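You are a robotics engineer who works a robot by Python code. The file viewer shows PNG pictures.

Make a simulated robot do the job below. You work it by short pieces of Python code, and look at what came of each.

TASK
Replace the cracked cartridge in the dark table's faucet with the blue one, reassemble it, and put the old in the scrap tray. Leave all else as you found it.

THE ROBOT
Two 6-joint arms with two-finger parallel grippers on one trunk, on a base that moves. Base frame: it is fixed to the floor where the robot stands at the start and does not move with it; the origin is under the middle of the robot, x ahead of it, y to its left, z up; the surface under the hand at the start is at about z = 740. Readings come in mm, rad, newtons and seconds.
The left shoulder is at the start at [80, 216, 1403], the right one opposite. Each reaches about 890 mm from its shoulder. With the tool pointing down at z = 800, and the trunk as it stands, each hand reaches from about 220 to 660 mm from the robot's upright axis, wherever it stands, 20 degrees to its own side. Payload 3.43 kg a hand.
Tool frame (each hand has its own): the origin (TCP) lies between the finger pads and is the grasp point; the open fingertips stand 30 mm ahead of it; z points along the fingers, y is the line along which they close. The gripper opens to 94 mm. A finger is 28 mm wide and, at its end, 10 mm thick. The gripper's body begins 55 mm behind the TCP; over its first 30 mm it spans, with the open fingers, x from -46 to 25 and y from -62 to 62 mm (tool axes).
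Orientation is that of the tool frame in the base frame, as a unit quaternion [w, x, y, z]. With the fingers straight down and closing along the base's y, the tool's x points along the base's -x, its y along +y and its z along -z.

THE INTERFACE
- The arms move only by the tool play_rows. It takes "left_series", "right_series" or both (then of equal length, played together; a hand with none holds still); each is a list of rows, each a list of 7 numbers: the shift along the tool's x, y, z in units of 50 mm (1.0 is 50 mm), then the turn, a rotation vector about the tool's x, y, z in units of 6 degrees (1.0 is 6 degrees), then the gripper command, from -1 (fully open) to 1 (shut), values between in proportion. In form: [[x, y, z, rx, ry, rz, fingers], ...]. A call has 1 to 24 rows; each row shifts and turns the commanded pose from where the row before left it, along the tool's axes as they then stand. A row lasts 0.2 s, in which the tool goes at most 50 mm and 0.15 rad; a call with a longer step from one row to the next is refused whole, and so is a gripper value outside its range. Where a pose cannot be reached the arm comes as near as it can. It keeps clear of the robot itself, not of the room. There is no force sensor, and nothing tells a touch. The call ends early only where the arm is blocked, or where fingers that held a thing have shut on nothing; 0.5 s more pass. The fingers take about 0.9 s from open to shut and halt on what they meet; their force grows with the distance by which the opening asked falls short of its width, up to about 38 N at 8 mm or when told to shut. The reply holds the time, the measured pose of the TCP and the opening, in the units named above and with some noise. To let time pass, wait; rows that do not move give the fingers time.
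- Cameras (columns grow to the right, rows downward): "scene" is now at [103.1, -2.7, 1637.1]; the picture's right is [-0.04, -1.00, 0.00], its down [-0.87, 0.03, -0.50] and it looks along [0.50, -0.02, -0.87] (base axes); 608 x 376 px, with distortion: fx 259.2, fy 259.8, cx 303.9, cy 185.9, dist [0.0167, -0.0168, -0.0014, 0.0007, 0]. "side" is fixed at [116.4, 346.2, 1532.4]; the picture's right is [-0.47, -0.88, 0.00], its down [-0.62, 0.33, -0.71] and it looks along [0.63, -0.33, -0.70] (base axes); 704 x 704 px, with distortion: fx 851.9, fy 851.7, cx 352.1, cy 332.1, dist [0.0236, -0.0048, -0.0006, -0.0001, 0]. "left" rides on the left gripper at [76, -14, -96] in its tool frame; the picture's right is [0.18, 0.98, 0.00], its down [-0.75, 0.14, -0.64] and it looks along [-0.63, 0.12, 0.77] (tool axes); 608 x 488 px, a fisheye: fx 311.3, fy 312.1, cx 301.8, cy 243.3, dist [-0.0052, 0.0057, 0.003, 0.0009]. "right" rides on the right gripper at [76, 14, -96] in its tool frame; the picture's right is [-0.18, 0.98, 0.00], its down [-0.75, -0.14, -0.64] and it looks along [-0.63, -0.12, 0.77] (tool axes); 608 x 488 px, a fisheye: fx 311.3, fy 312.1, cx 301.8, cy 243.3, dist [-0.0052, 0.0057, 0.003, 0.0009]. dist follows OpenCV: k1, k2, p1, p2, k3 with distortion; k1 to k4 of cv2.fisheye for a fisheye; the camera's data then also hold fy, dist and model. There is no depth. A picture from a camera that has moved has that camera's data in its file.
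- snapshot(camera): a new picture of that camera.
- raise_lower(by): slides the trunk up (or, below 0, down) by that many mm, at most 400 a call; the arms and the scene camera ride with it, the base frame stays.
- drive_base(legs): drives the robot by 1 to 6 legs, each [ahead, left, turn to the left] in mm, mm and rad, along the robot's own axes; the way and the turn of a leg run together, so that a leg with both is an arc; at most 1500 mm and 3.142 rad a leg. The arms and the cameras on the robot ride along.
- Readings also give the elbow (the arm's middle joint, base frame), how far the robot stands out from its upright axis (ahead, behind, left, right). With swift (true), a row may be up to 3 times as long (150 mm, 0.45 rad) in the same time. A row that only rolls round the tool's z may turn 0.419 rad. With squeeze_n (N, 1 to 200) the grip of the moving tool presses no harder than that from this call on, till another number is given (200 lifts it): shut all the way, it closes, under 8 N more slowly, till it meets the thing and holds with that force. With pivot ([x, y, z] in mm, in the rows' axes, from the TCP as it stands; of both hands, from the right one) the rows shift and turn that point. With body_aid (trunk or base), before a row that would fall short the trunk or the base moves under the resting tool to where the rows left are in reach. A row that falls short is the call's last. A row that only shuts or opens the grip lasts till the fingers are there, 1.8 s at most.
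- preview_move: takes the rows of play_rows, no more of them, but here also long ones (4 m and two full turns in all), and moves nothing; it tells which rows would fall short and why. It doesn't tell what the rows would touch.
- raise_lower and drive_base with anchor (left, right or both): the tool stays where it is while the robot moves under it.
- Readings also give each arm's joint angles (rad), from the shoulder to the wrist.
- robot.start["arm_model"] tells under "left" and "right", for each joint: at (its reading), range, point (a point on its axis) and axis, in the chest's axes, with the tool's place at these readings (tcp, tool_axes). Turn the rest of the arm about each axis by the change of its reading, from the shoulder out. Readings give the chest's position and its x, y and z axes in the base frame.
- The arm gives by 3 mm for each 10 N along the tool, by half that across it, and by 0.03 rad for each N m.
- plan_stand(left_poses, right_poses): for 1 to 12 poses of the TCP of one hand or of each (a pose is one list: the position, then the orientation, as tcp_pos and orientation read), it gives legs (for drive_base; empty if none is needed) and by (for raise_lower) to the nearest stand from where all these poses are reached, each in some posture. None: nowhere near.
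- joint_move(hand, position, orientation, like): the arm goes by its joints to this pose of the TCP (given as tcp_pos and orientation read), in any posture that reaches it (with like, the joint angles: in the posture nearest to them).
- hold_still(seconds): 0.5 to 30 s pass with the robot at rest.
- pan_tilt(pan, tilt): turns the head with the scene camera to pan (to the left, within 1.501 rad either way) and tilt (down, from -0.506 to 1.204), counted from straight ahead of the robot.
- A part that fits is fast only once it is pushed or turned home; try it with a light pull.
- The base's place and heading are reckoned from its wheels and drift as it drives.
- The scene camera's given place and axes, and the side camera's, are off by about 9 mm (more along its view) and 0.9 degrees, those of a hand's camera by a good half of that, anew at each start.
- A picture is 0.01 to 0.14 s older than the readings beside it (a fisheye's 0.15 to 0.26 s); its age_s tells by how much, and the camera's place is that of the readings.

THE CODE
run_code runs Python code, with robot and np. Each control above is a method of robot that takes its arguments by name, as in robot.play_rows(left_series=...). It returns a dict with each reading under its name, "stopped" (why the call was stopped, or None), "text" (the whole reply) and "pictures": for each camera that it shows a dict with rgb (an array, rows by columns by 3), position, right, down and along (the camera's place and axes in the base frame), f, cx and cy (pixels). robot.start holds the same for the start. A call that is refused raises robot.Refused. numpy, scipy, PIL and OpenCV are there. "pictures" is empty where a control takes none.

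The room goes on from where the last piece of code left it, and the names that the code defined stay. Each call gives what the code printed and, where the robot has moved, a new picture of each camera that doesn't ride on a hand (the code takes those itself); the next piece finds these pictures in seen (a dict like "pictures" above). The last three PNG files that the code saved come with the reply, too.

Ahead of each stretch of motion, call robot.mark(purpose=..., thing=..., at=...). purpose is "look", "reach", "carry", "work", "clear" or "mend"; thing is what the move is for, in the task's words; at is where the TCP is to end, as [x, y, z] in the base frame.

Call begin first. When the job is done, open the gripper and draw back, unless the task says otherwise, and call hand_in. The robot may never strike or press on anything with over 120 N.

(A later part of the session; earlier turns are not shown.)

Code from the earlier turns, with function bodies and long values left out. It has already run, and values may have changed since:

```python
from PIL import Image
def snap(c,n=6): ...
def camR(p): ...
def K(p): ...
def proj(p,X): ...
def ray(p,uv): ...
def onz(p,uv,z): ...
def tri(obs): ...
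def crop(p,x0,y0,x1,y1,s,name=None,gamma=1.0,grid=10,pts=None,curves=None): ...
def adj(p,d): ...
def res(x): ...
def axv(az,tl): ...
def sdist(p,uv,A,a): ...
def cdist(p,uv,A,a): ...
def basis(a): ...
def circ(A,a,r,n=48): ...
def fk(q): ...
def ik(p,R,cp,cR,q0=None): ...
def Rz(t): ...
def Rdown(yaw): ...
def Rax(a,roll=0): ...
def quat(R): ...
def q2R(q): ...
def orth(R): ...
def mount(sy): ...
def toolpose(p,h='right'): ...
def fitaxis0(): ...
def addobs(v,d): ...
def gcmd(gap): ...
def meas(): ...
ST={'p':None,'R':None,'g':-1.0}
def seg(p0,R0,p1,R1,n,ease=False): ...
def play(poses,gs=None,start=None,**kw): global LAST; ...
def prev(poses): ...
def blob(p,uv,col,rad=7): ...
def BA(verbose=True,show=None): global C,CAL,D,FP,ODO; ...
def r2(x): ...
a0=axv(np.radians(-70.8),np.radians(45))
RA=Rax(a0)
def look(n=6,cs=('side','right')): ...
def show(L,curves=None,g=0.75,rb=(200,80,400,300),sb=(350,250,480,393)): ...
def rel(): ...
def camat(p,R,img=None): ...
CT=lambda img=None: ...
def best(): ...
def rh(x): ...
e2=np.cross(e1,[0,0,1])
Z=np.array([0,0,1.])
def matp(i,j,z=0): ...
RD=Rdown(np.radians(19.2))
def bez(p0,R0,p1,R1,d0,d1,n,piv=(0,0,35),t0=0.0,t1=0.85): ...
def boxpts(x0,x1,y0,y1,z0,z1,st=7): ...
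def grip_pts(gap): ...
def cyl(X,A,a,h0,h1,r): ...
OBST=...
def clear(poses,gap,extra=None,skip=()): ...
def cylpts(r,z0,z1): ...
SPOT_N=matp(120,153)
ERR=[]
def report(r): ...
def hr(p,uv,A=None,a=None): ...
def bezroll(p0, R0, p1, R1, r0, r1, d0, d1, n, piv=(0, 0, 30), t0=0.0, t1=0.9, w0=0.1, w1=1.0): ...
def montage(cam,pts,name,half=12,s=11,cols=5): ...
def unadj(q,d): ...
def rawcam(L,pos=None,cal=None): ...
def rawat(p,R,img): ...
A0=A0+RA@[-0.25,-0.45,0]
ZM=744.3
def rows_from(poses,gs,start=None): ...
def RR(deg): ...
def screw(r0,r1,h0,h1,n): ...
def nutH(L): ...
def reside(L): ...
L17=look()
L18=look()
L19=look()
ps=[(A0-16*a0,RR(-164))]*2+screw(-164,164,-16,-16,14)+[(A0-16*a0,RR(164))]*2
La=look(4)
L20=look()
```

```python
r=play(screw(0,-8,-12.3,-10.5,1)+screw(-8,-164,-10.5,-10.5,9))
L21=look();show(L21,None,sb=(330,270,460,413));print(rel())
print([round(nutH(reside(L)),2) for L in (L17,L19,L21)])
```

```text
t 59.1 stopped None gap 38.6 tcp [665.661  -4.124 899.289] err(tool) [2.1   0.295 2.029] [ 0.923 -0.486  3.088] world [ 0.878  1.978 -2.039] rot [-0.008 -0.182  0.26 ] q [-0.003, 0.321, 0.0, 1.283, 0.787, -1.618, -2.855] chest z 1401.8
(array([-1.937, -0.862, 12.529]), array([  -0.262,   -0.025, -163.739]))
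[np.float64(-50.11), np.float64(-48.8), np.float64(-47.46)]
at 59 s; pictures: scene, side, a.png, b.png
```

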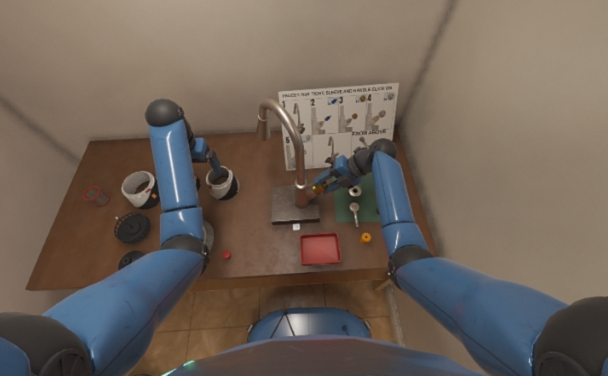

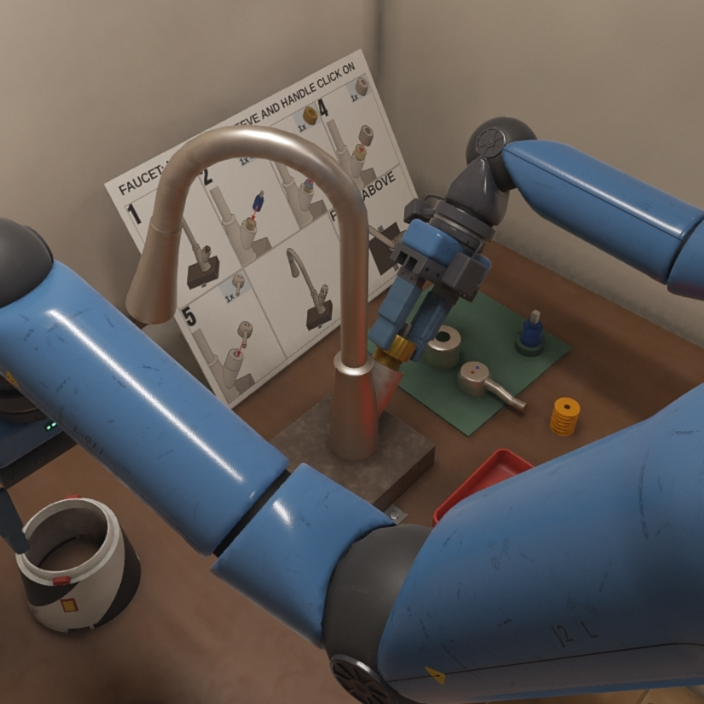

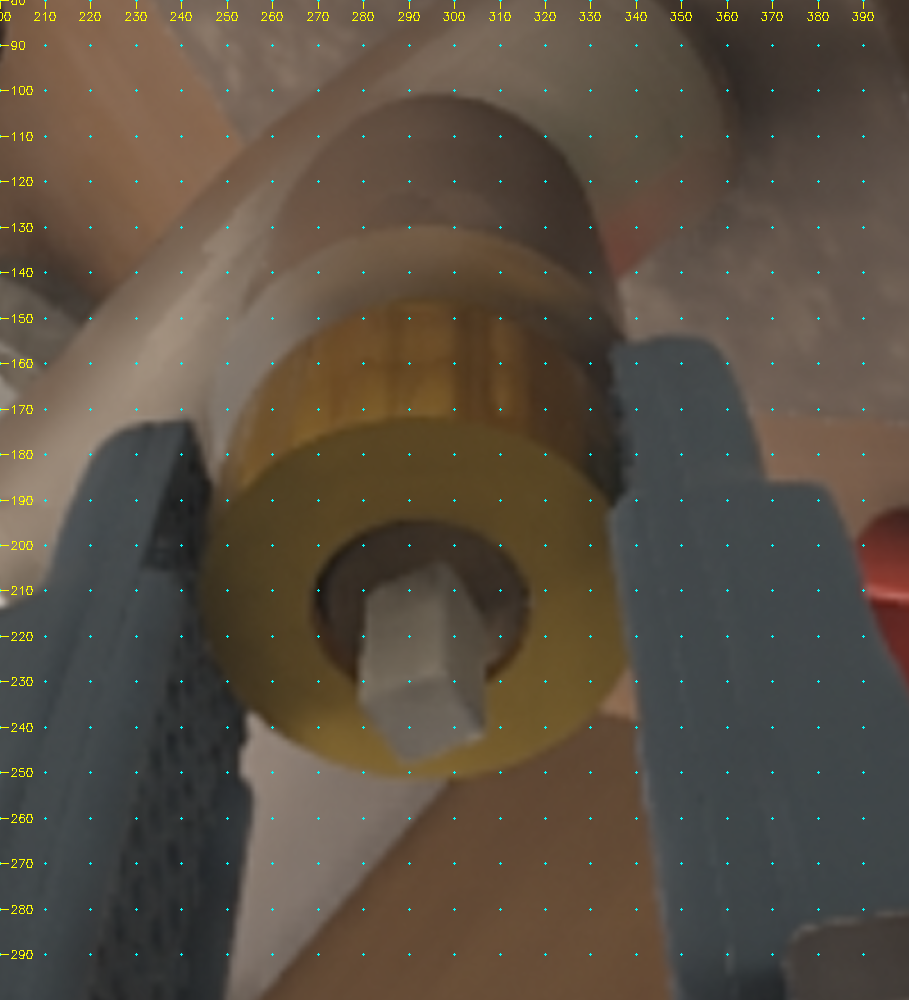

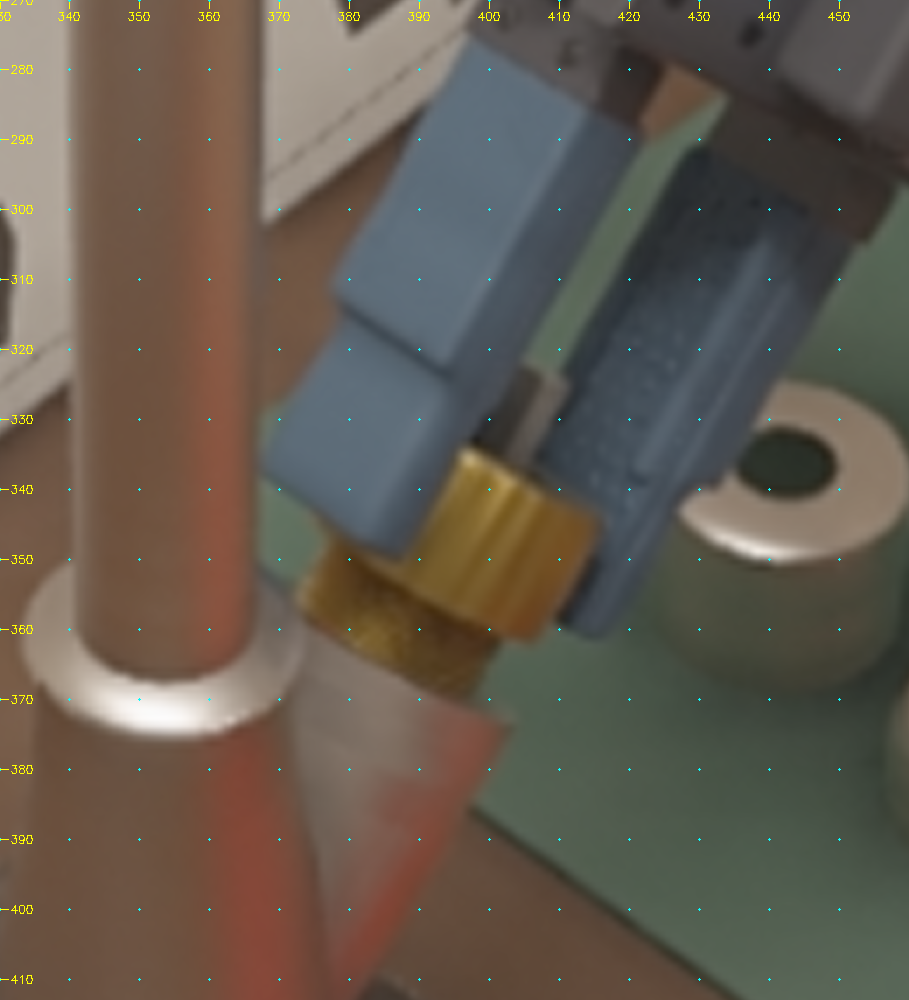

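```python
ps=[(A0-15*a0,RR(-164))]*2+screw(-164,164,-15,-15,14)+[(A0-15*a0,RR(164))]*2
r=play(ps,[gcmd(52)]*17+[1])
La=look(4)
r=play(screw(164,156,-15,-11,1)+screw(156,0,-11,-11,9))
L22=look();show(L22,None,sb=(330,270,460,413));print(rel())
print([round(nutH(reside(L)),2) for L in (La,L18,L20,L22)])
```

```text
t 63.7 stopped None gap 38.6 tcp [663.822  -3.416 896.98 ] err(tool) [-0.023  1.652  0.061] [0.823 0.213 0.66 ] world [ 0.705 -0.073 -0.811] rot [ 0.242 -0.27   0.184] q [-0.007, 0.325, 0.0, 1.272, 0.787, -1.613, 2.868] chest z 1402.7
t 66.2 stopped None gap 38.6 tcp [662.883  -6.24  900.641] err(tool) [ 1.382 -0.674 -0.195] [ 0.15   0.106 -0.772] world [-0.545 -0.764  0.141] rot [-0.044  0.221  0.23 ] q [0.0, 0.323, 0.0, 1.285, 0.787, -1.623, 0.007] chest z 1402.7
(array([ 1.382, -0.674, 10.805]), array([-0.044,  0.221,  0.23 ]))
[np.float64(-47.46), np.float64(-49.83), np.float64(-48.55), np.float64(-43.58)]
at 66 s; pictures: scene, side, a.png, b.png
```

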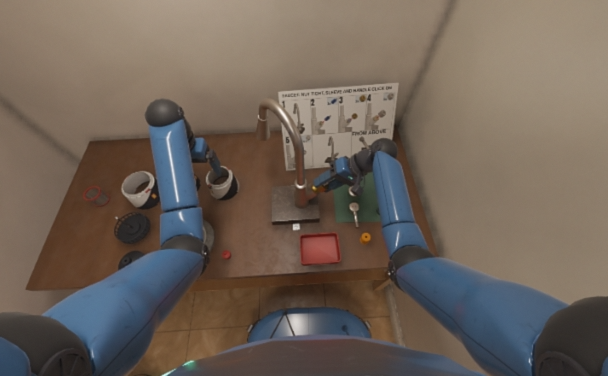

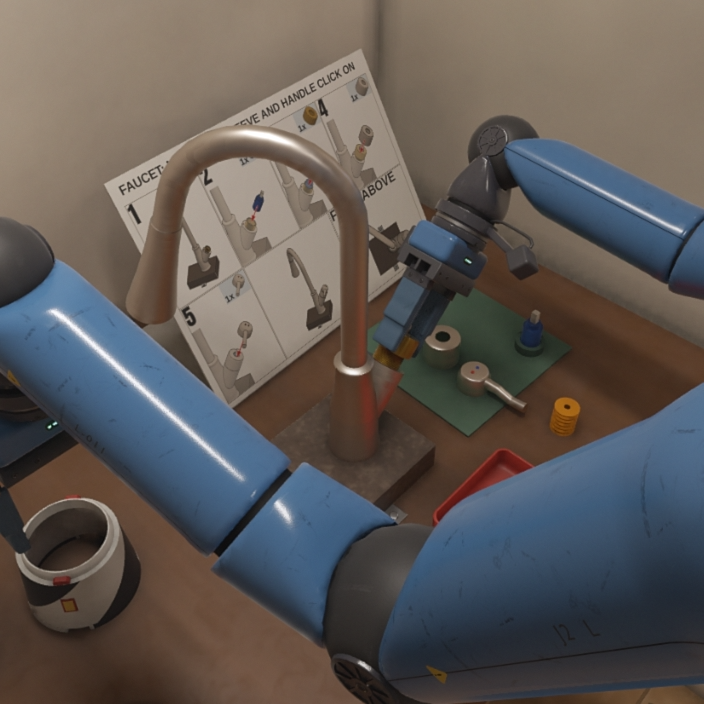

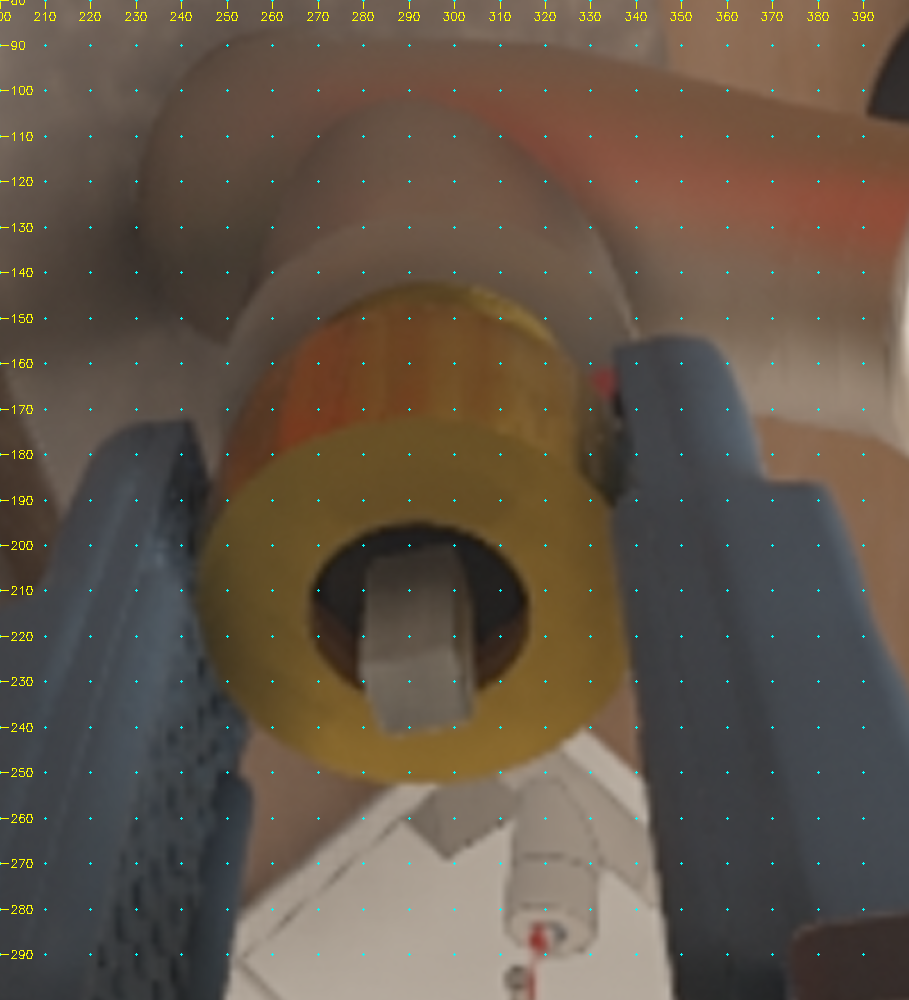

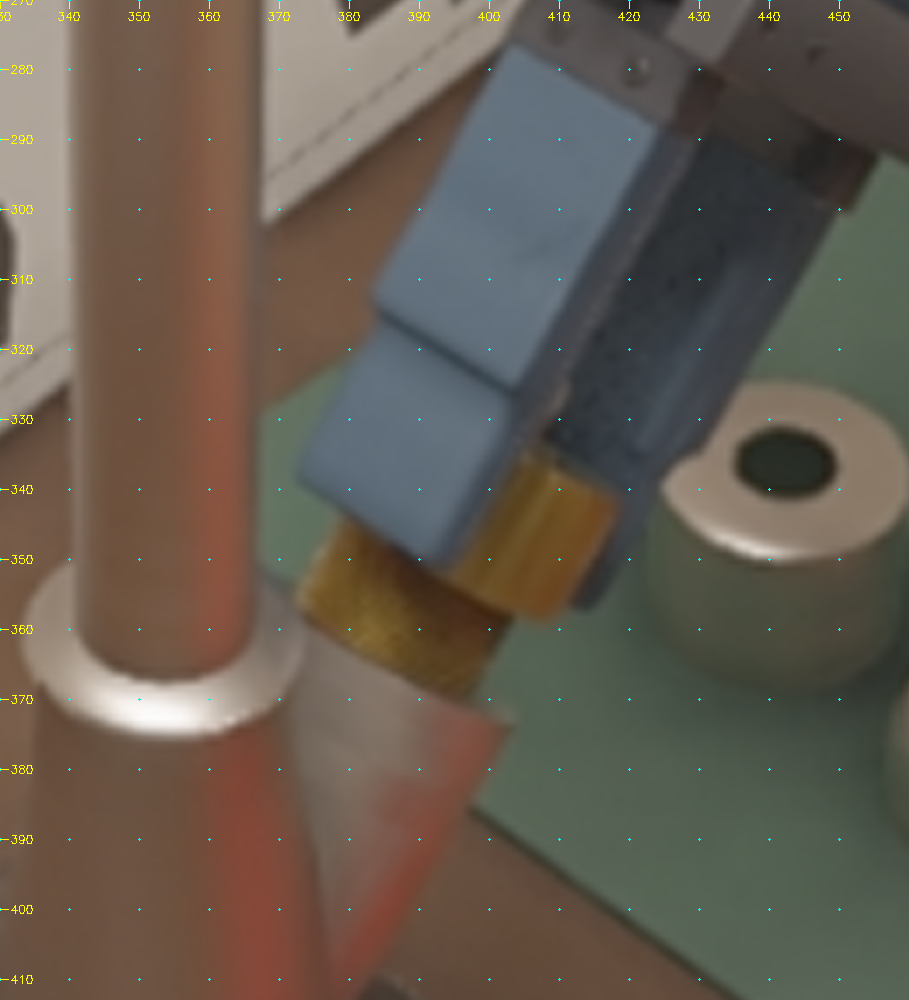

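```python
pN=np.r_[SPOT_N[:2],ZM+32.8]
robot.mark(purpose='carry',thing='nut',at=pN.tolist())
r=play([(A0+h*a0,RA) for h in (-7,0,10,21,31,38)])
L23=look(8);show(L23,None,sb=(340,270,460,393));print(rel())
```

```text
t 67.8 stopped None gap 38.6 tcp [676.409 -38.847 935.986] err(tool) [-0.668 -0.6   -1.107] [ 0.803 -1.108  0.346] world [ 0.223 -0.847 -0.335] rot [-0.182  0.075  0.37 ] q [0.075, 0.328, 0.0, 1.386, 0.798, -1.749, 0.031] chest z 1402.6
(array([ -0.668,  -0.6  , -39.107]), array([-0.182,  0.075,  0.37 ]))
at 68 s; pictures: scene, side, a.png, b.png
```

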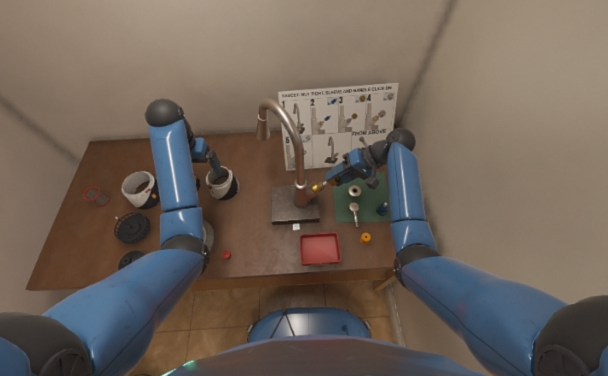

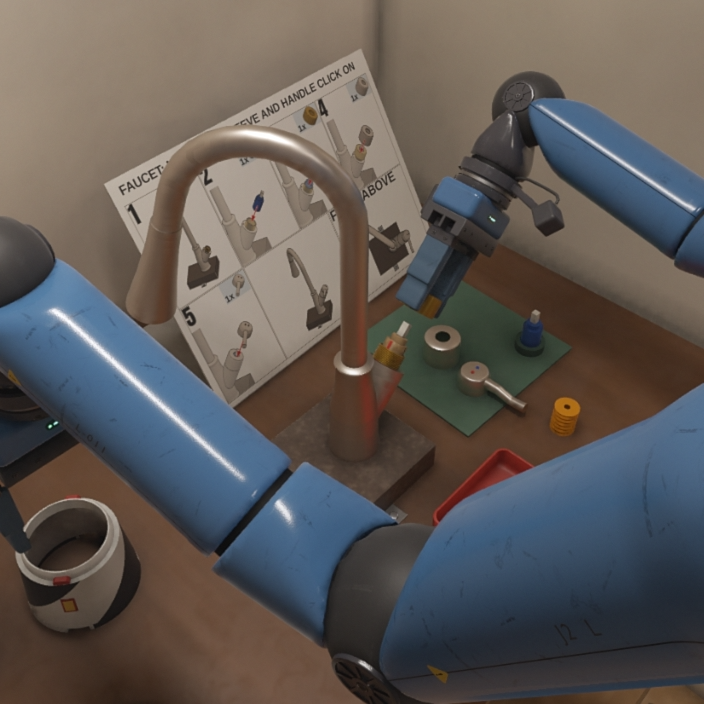

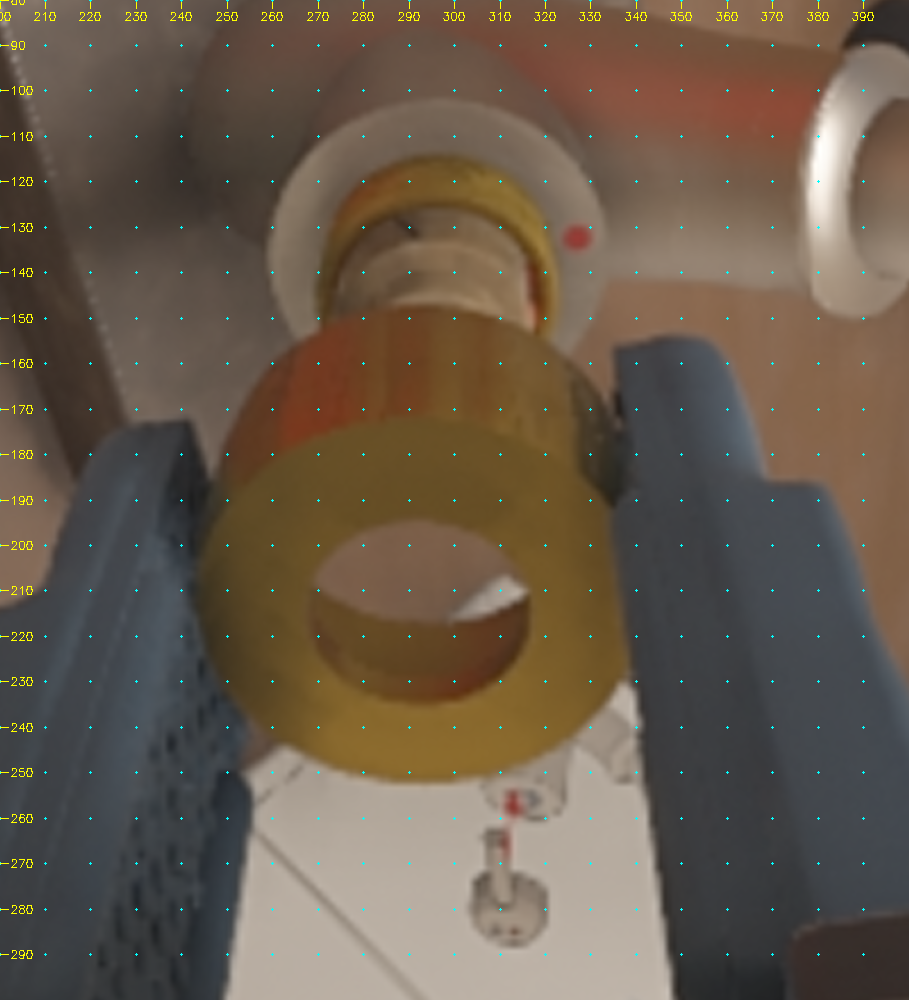

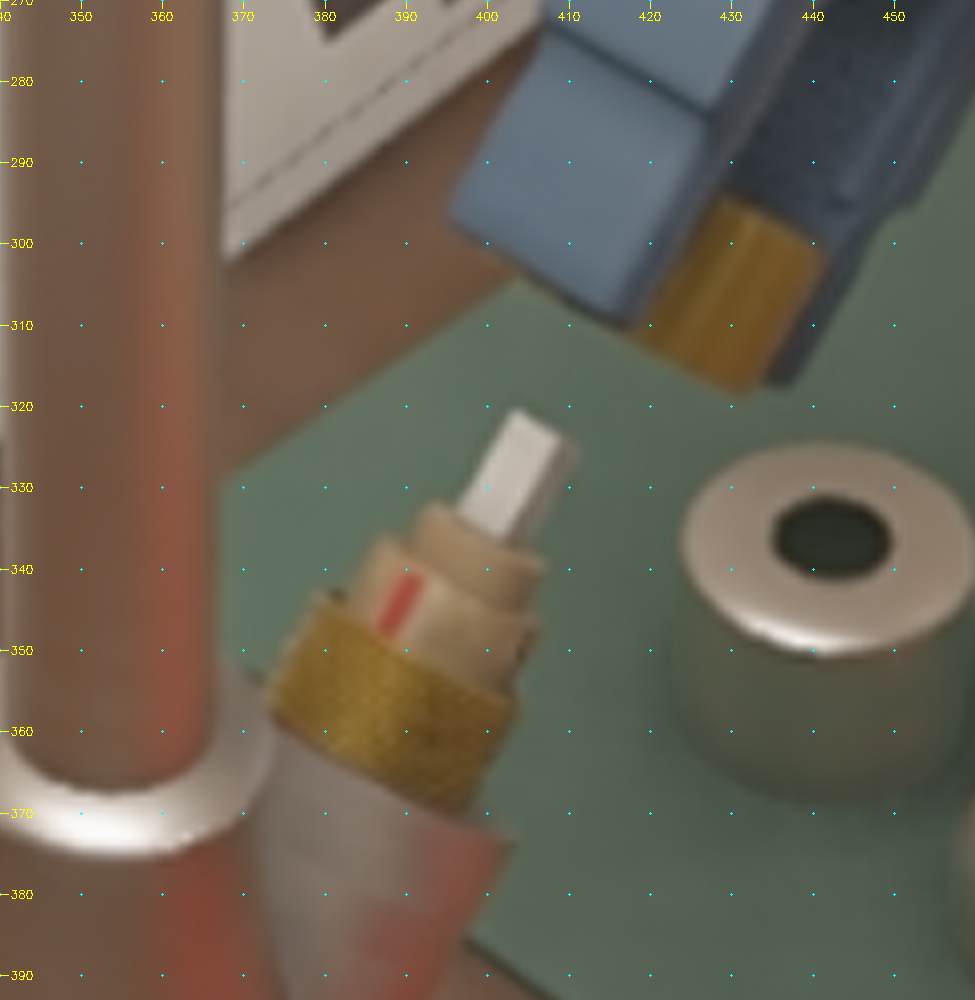

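```python
for n,uv in dict(nutb=(432,319),st=(407.5,322.8),neck1=(393.5,331.7),neck2=(407.3,339),body1=(387.3,335.7),body2=(406.5,346.5),col1=(379.7,342.5),col2=(404,356.7),sh=(403.3,373.5)).items(): print(n,hr(L23['side'],uv))
del OBST['nut'];OBST['collar']=(A0,a0,-60,-43,15.5);OBST['cart']=(A0,a0,-43,-26,12)
ps=bez(ST['p'],ST['R'],pN+4*Z,RD,25*a0+30*e2,130*Z,14,piv=(0,0,33))+[(pN+1.2*Z,RD),(pN,RD)]
clear(ps,40,cylpts(20,10,33));prev(ps)
```

```text
nutb [ 6.767 20.96 ]
st [-9.557  0.338]
neck1 [-25.201  -7.992]
neck2 [-24.763   8.644]
body1 [-32.204 -11.664]
body2 [-32.188  11.842]
col1 [-42.591 -15.182]
col2 [-43.052  14.89 ]
sh [-59.157  23.097]
clear {'tube': (70.1, 0), 'col': (65.1, 0), 'branch': (71.6, 0), 'stem': (21.6, 0), 'blue': (45.1, 15), 'spool': (99.1, 15), 'handle': (52.3, 15), 'sleeve': (14.9, 13), 'collar': (54.6, 0), 'cart': (37.8, 0)} max step 24.802993636250932 0.07566003040433704
every row is in reach
at 68 s; pictures: scene, side
```

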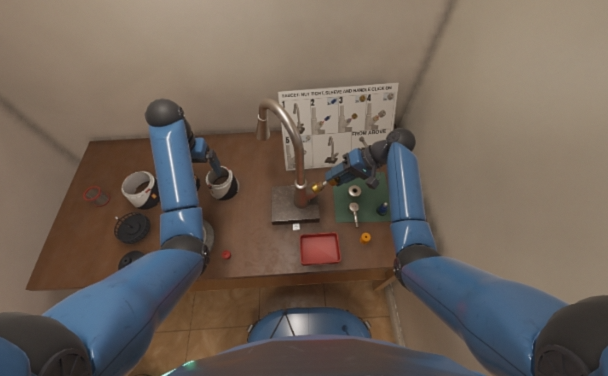

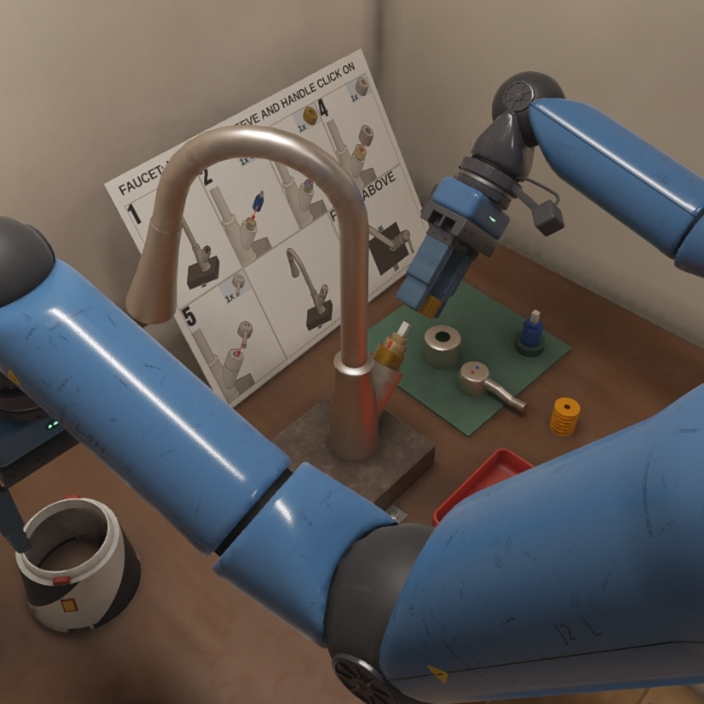

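```python
r=play(ps)
L24=look(4)
robot.mark(purpose='clear',thing='nut',at=pN.tolist())
r=play([(pN,RD)],gcmd(52))
L25=look(8);E25=ERR[-1][1]
a=crop(L24['right'],200,100,400,300,3.5,None,0.75,grid=20);b=crop(L25['right'],200,100,400,300,3.5,None,0.75,grid=20)
Image.fromarray(np.hstack([a,b])).save('a.png')
crop(L25['right'],150,0,330,120,7,'b.png',0.6)
```

```text
t 71.5 stopped None gap 38.6 tcp [ 761.721 -175.279  775.742] err(tool) [ 2.22  -0.895  1.358] [ 0.001 -0.843  1.5  ] world [-0.763 -1.185 -1.429] rot [-0.063  0.335  0.05 ] q [0.091, 0.539, 0.0, 0.73, 0.002, -1.272, -0.122] chest z 1402.6
t 72.2 stopped None gap 52.0 tcp [ 762.962 -173.989  777.722] err(tool) [ 0.624 -0.085 -0.622] [ 0.132 -1.22  -0.3  ] world [-0.143 -0.741  0.461] rot [-0.093  0.117  0.108] q [0.091, 0.541, 0.0, 0.731, 0.002, -1.274, -0.122] chest z 1402.7
at 72 s; pictures: scene, side, a.png, b.png
```

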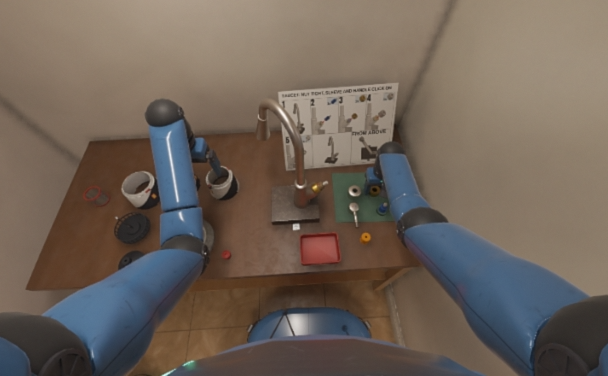

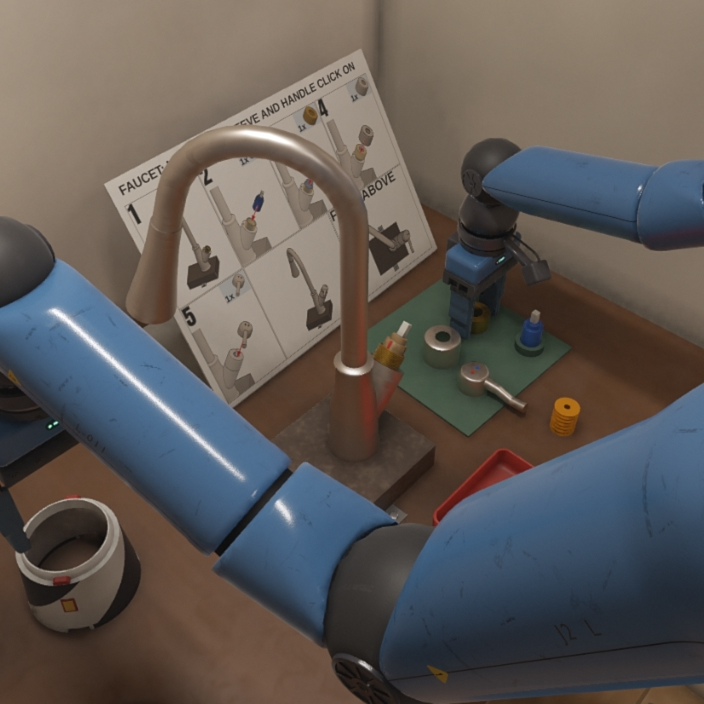

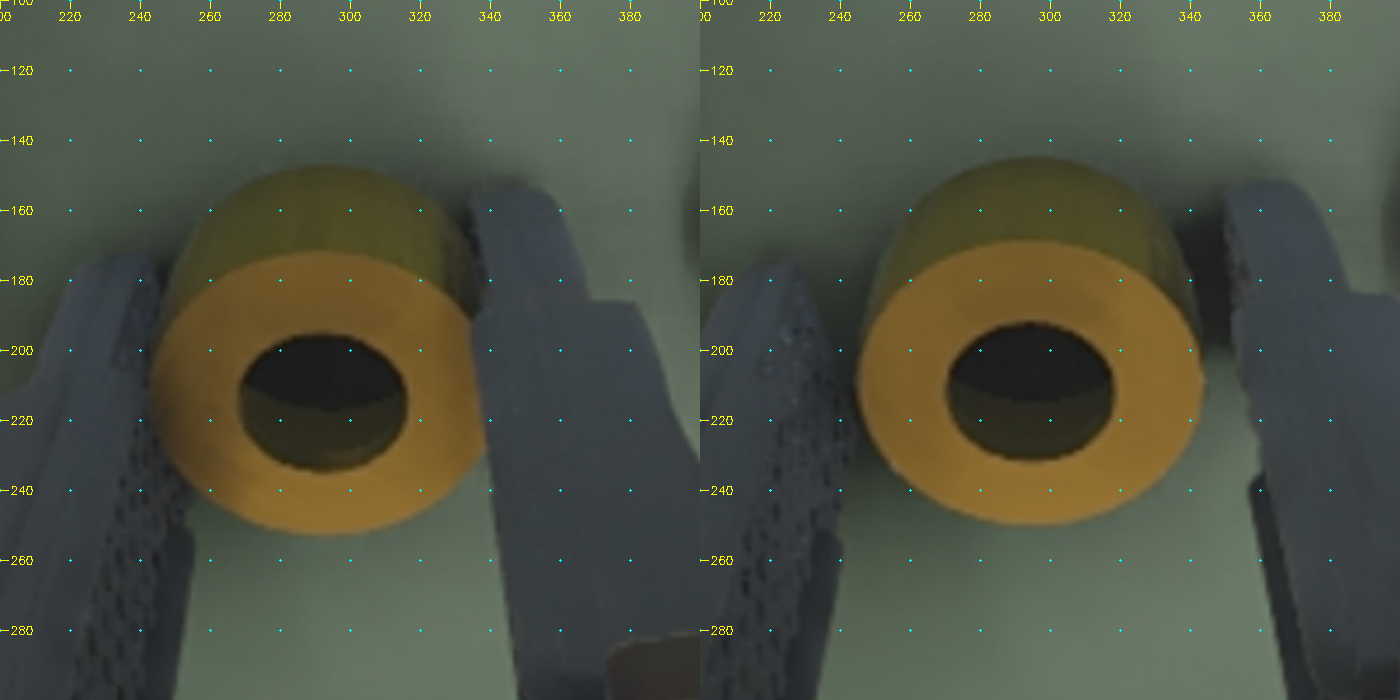

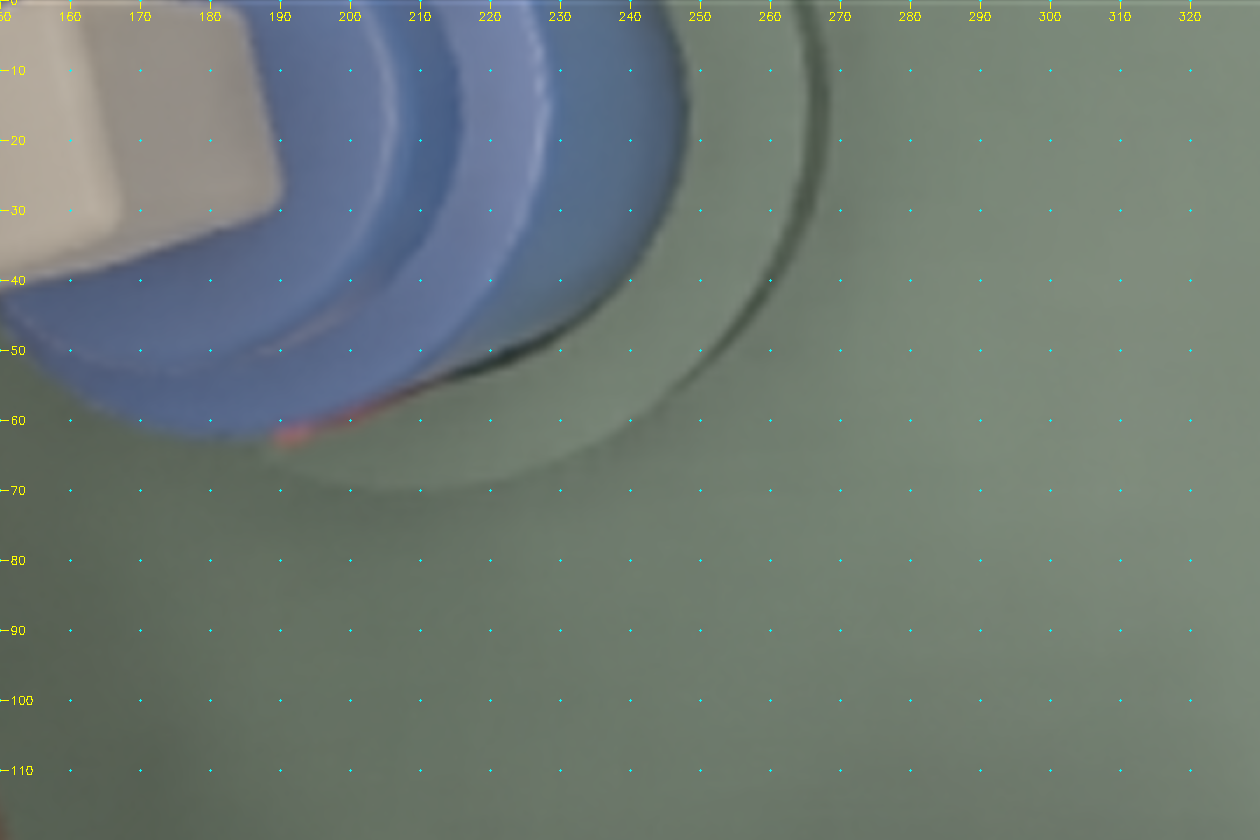

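```python
OBST['nutm']=(np.r_[SPOT_N[:2],ZM],Z,0,23,20)
ps=bez(ST['p'],ST['R'],A0+14*a0,RA,120*Z,50*a0+15*e2,13,piv=(0,0,30),t0=0.15,t1=0.9)
clear(ps,52);clear(ps,38)
GC=A0-11.3*a0
robot.mark(purpose='reach',thing='cracked cartridge',at=GC.tolist())
r=play(ps+ps[-1:],[gcmd(52)]*5+[gcmd(38)]*9)
L26=look(8);E26=ERR[-1][1]
cam=camat(ST['p'],ST['R'],L26['right'])
crop(cam,230,100,360,220,8,'a.png',0.7,curves=[proj(cam,circ(A0+h*a0,a0,r_)) for h,r_ in [(-32.2,11.8),(-43,15.1),(-59.3,23.3)]])
crop(L26['side'],350,280,460,390,8,'b.png',0.75)
```

```text
clear {'tube': (41.6, 12), 'col': (33.4, 12), 'branch': (44.1, 12), 'stem': (16.7, 10), 'blue': (49.4, 3), 'spool': (106.5, 0), 'handle': (49.8, 0), 'sleeve': (9.2, 0), 'collar': (29.0, 12), 'cart': (17.3, 12), 'nutm': (5.7, 0)} max step 27.31011955329355 0.0923484931170518
clear {'tube': (46.5, 12), 'col': (37.0, 12), 'branch': (44.0, 12), 'stem': (9.9, 11), 'blue': (49.5, 3), 'spool': (106.5, 0), 'handle': (54.2, 0), 'sleeve': (15.9, 0), 'collar': (27.2, 12), 'cart': (12.3, 12), 'nutm': (-1.2, 0)} max step 27.31011955329355 0.0923484931170518
t 75.4 stopped None gap 37.7 tcp [669.702 -22.25  917.614] err(tool) [ 0.208 -0.948  0.527] [ 1.233 -3.027 -0.259] world [-0.249 -1.475 -1.5  ] rot [-0.019 -0.155  0.18 ] q [0.038, 0.319, 0.0, 1.344, 0.791, -1.686, 0.017] chest z 1402.6
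at 75 s; pictures: scene, side, a.png, b.png
```

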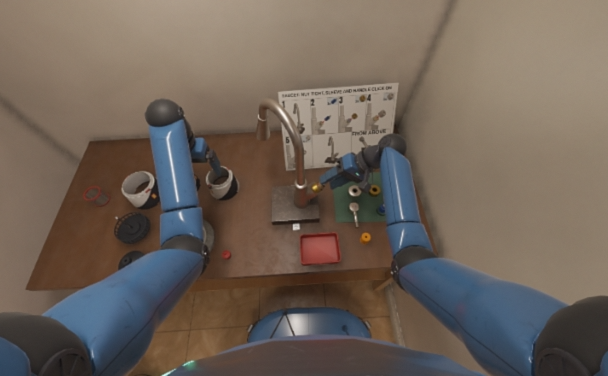

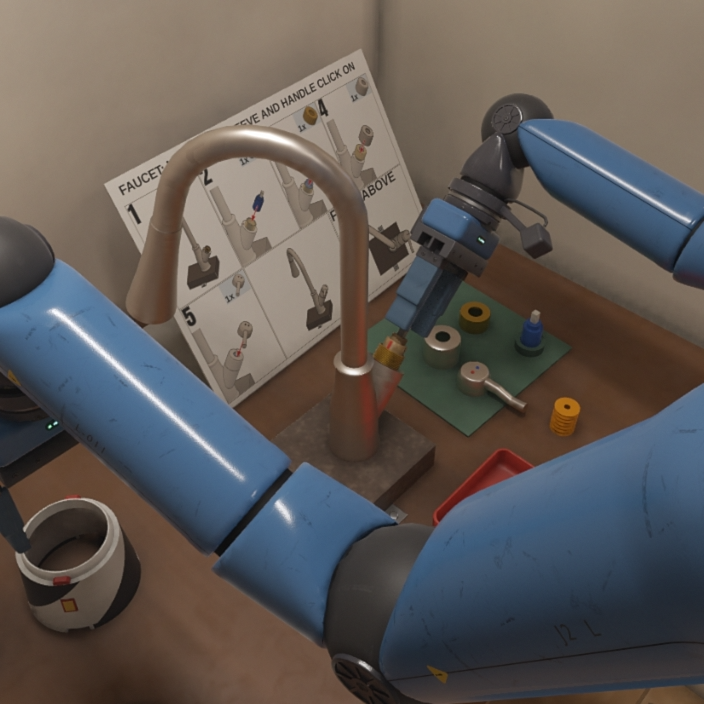

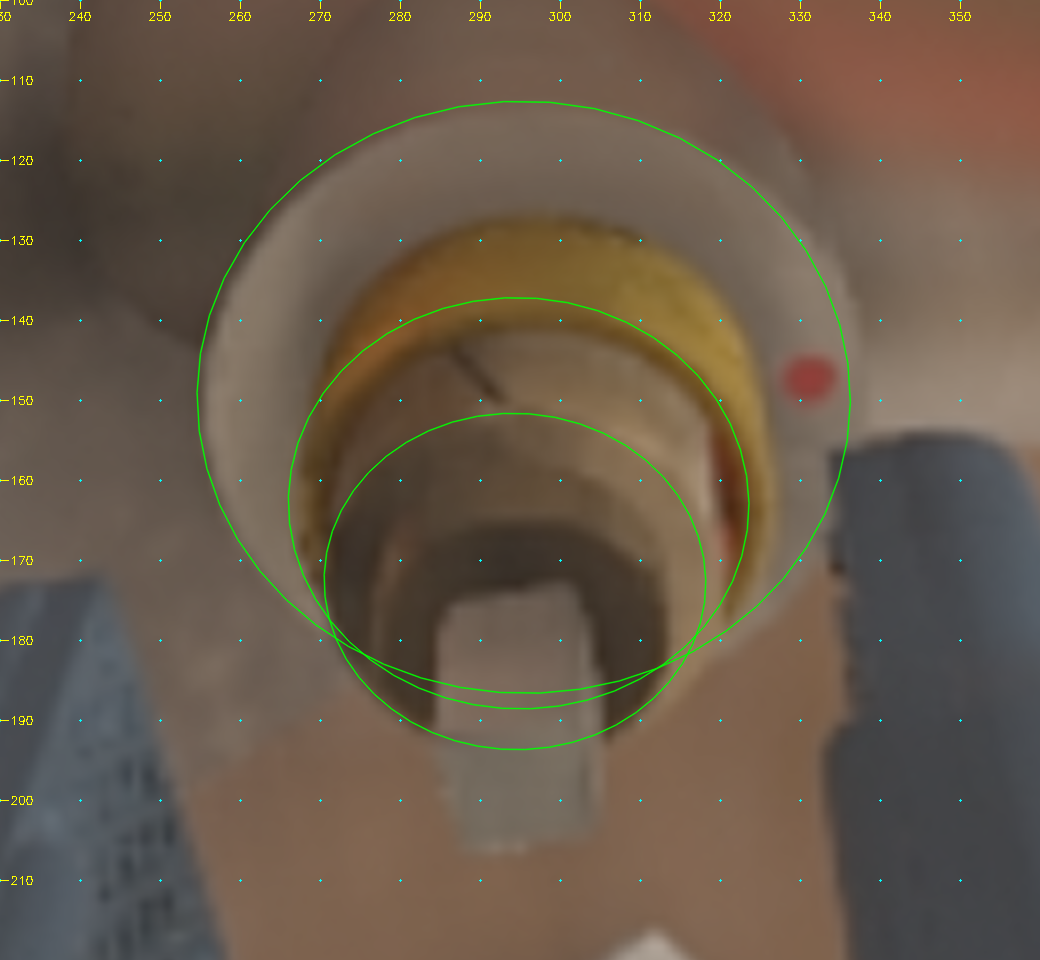

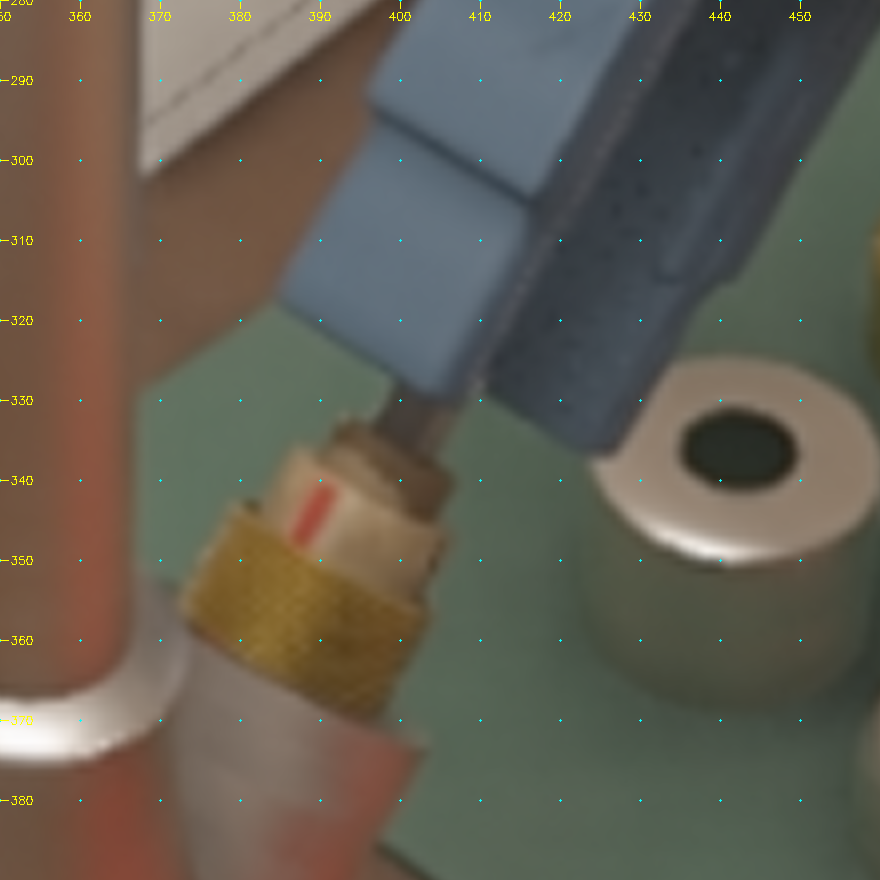

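```python
GC=A0-10.8*a0+RA@[0,0.4,0]
r=play(seg(ST['p'],ST['R'],GC,RA,4,True)+[(GC,RA)]*2,[gcmd(38)]*4+[1,1])
L27=look();show(L27,None,sb=(340,270,460,393));print(rel())
```

```text
t 77.4 stopped None gap 23.4 tcp [664.209  -5.426 902.108] err(tool) [-0.138  0.198 -0.797] [-0.766 -0.724 -0.294] world [ 0.614 -0.391  0.2  ] rot [-0.018 -0.052  0.19 ] q [0.0, 0.319, 0.0, 1.292, 0.787, -1.623, 0.009] chest z 1402.6
(array([-0.138,  0.598, 10.003]), array([-0.018, -0.052,  0.19 ]))
at 77 s; pictures: scene, side, a.png, b.png
```

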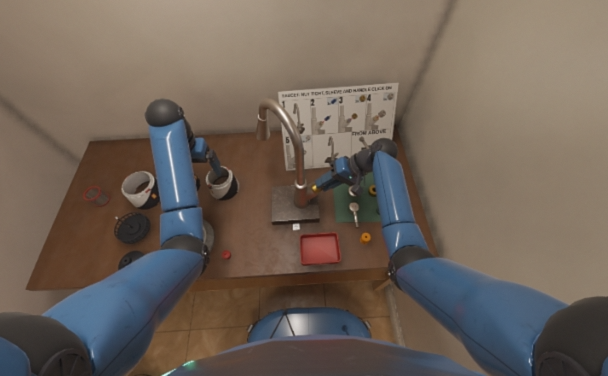

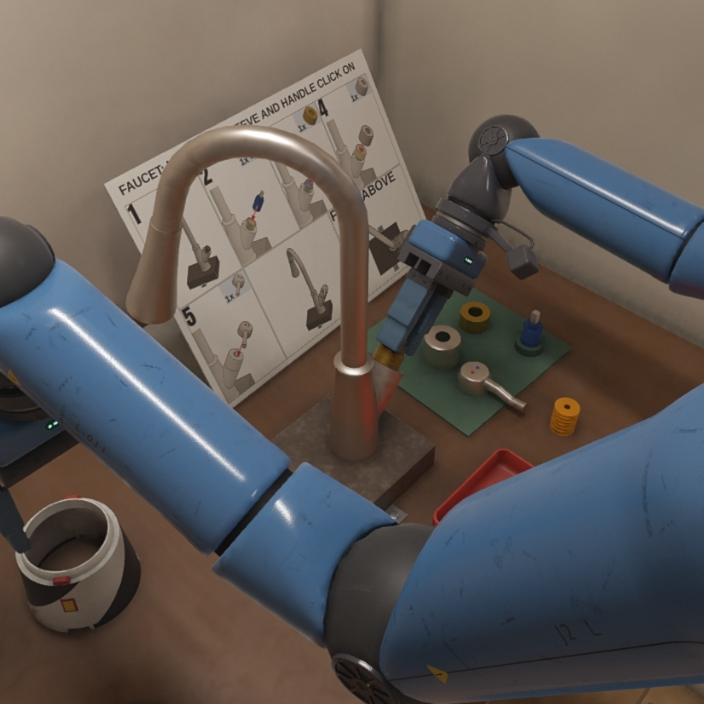

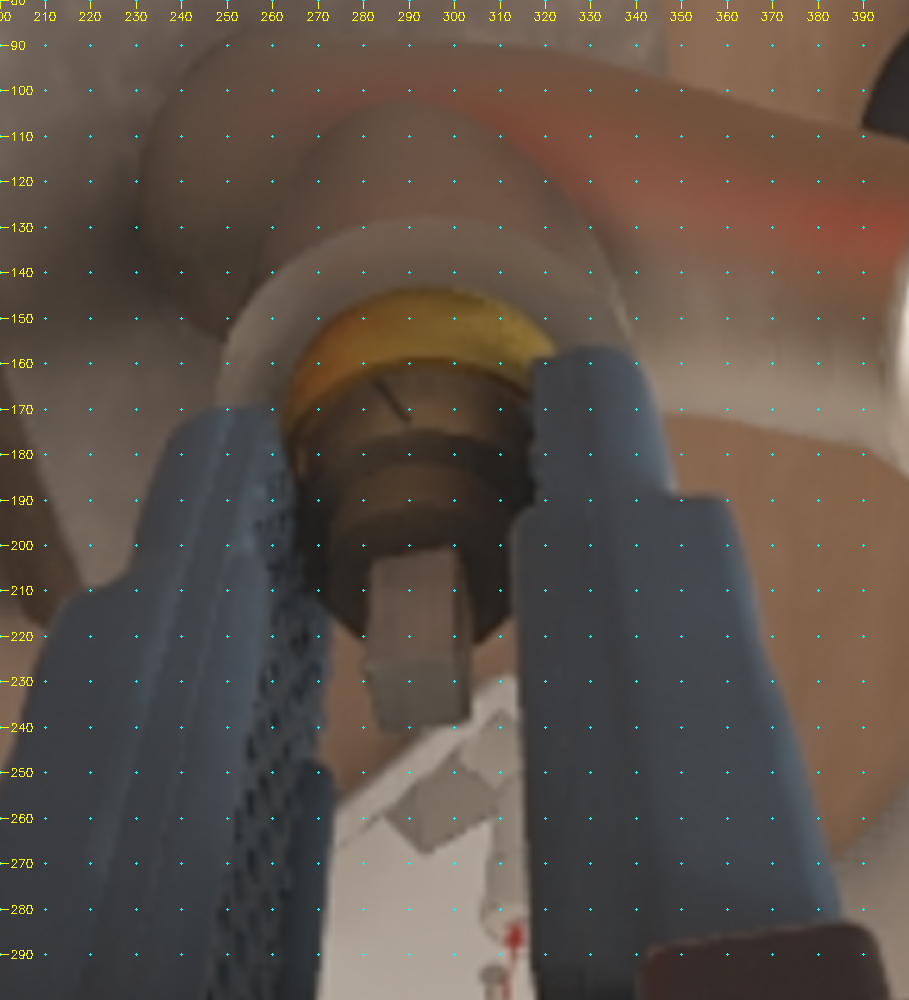

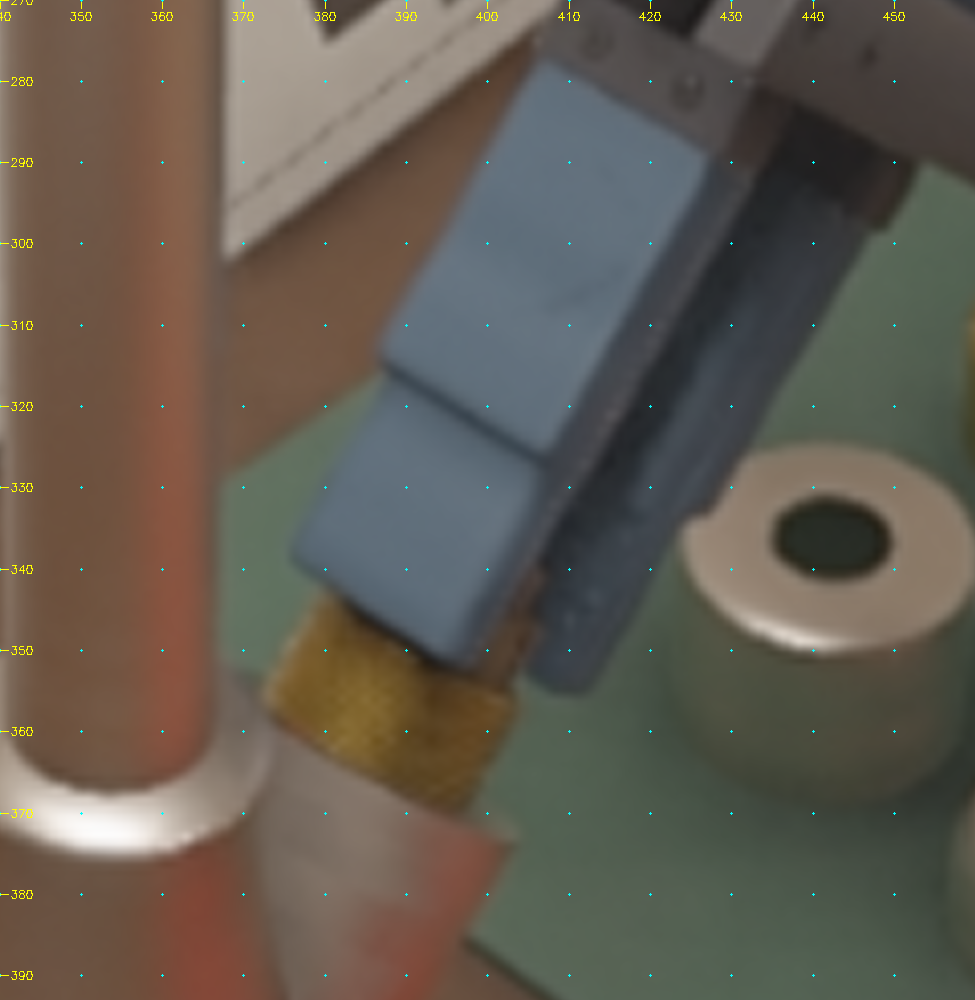

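```python
robot.mark(purpose='work',thing='cracked cartridge',at=(GC+50*a0).tolist())
r=play([(GC+d*a0,RA) for d in (2,5,9,14,20,27,35,44,50,50)])
L28=look(10);show(L28,None,g=0.65,rb=(230,90,360,250),sb=(350,270,460,383));print(rel())
```

```text
t 79.7 stopped None gap 23.4 tcp [675.749 -39.214 937.882] err(tool) [ 0.076  0.248 -1.339] [-0.827 -0.657 -0.856] world [ 0.657 -0.746  0.632] rot [-0.035 -0.028  0.104] q [0.077, 0.328, 0.0, 1.391, 0.798, -1.752, 0.031] chest z 1402.6
(array([  0.076,   0.648, -40.539]), array([-0.035, -0.028,  0.104]))
at 80 s; pictures: scene, side, a.png, b.png
```

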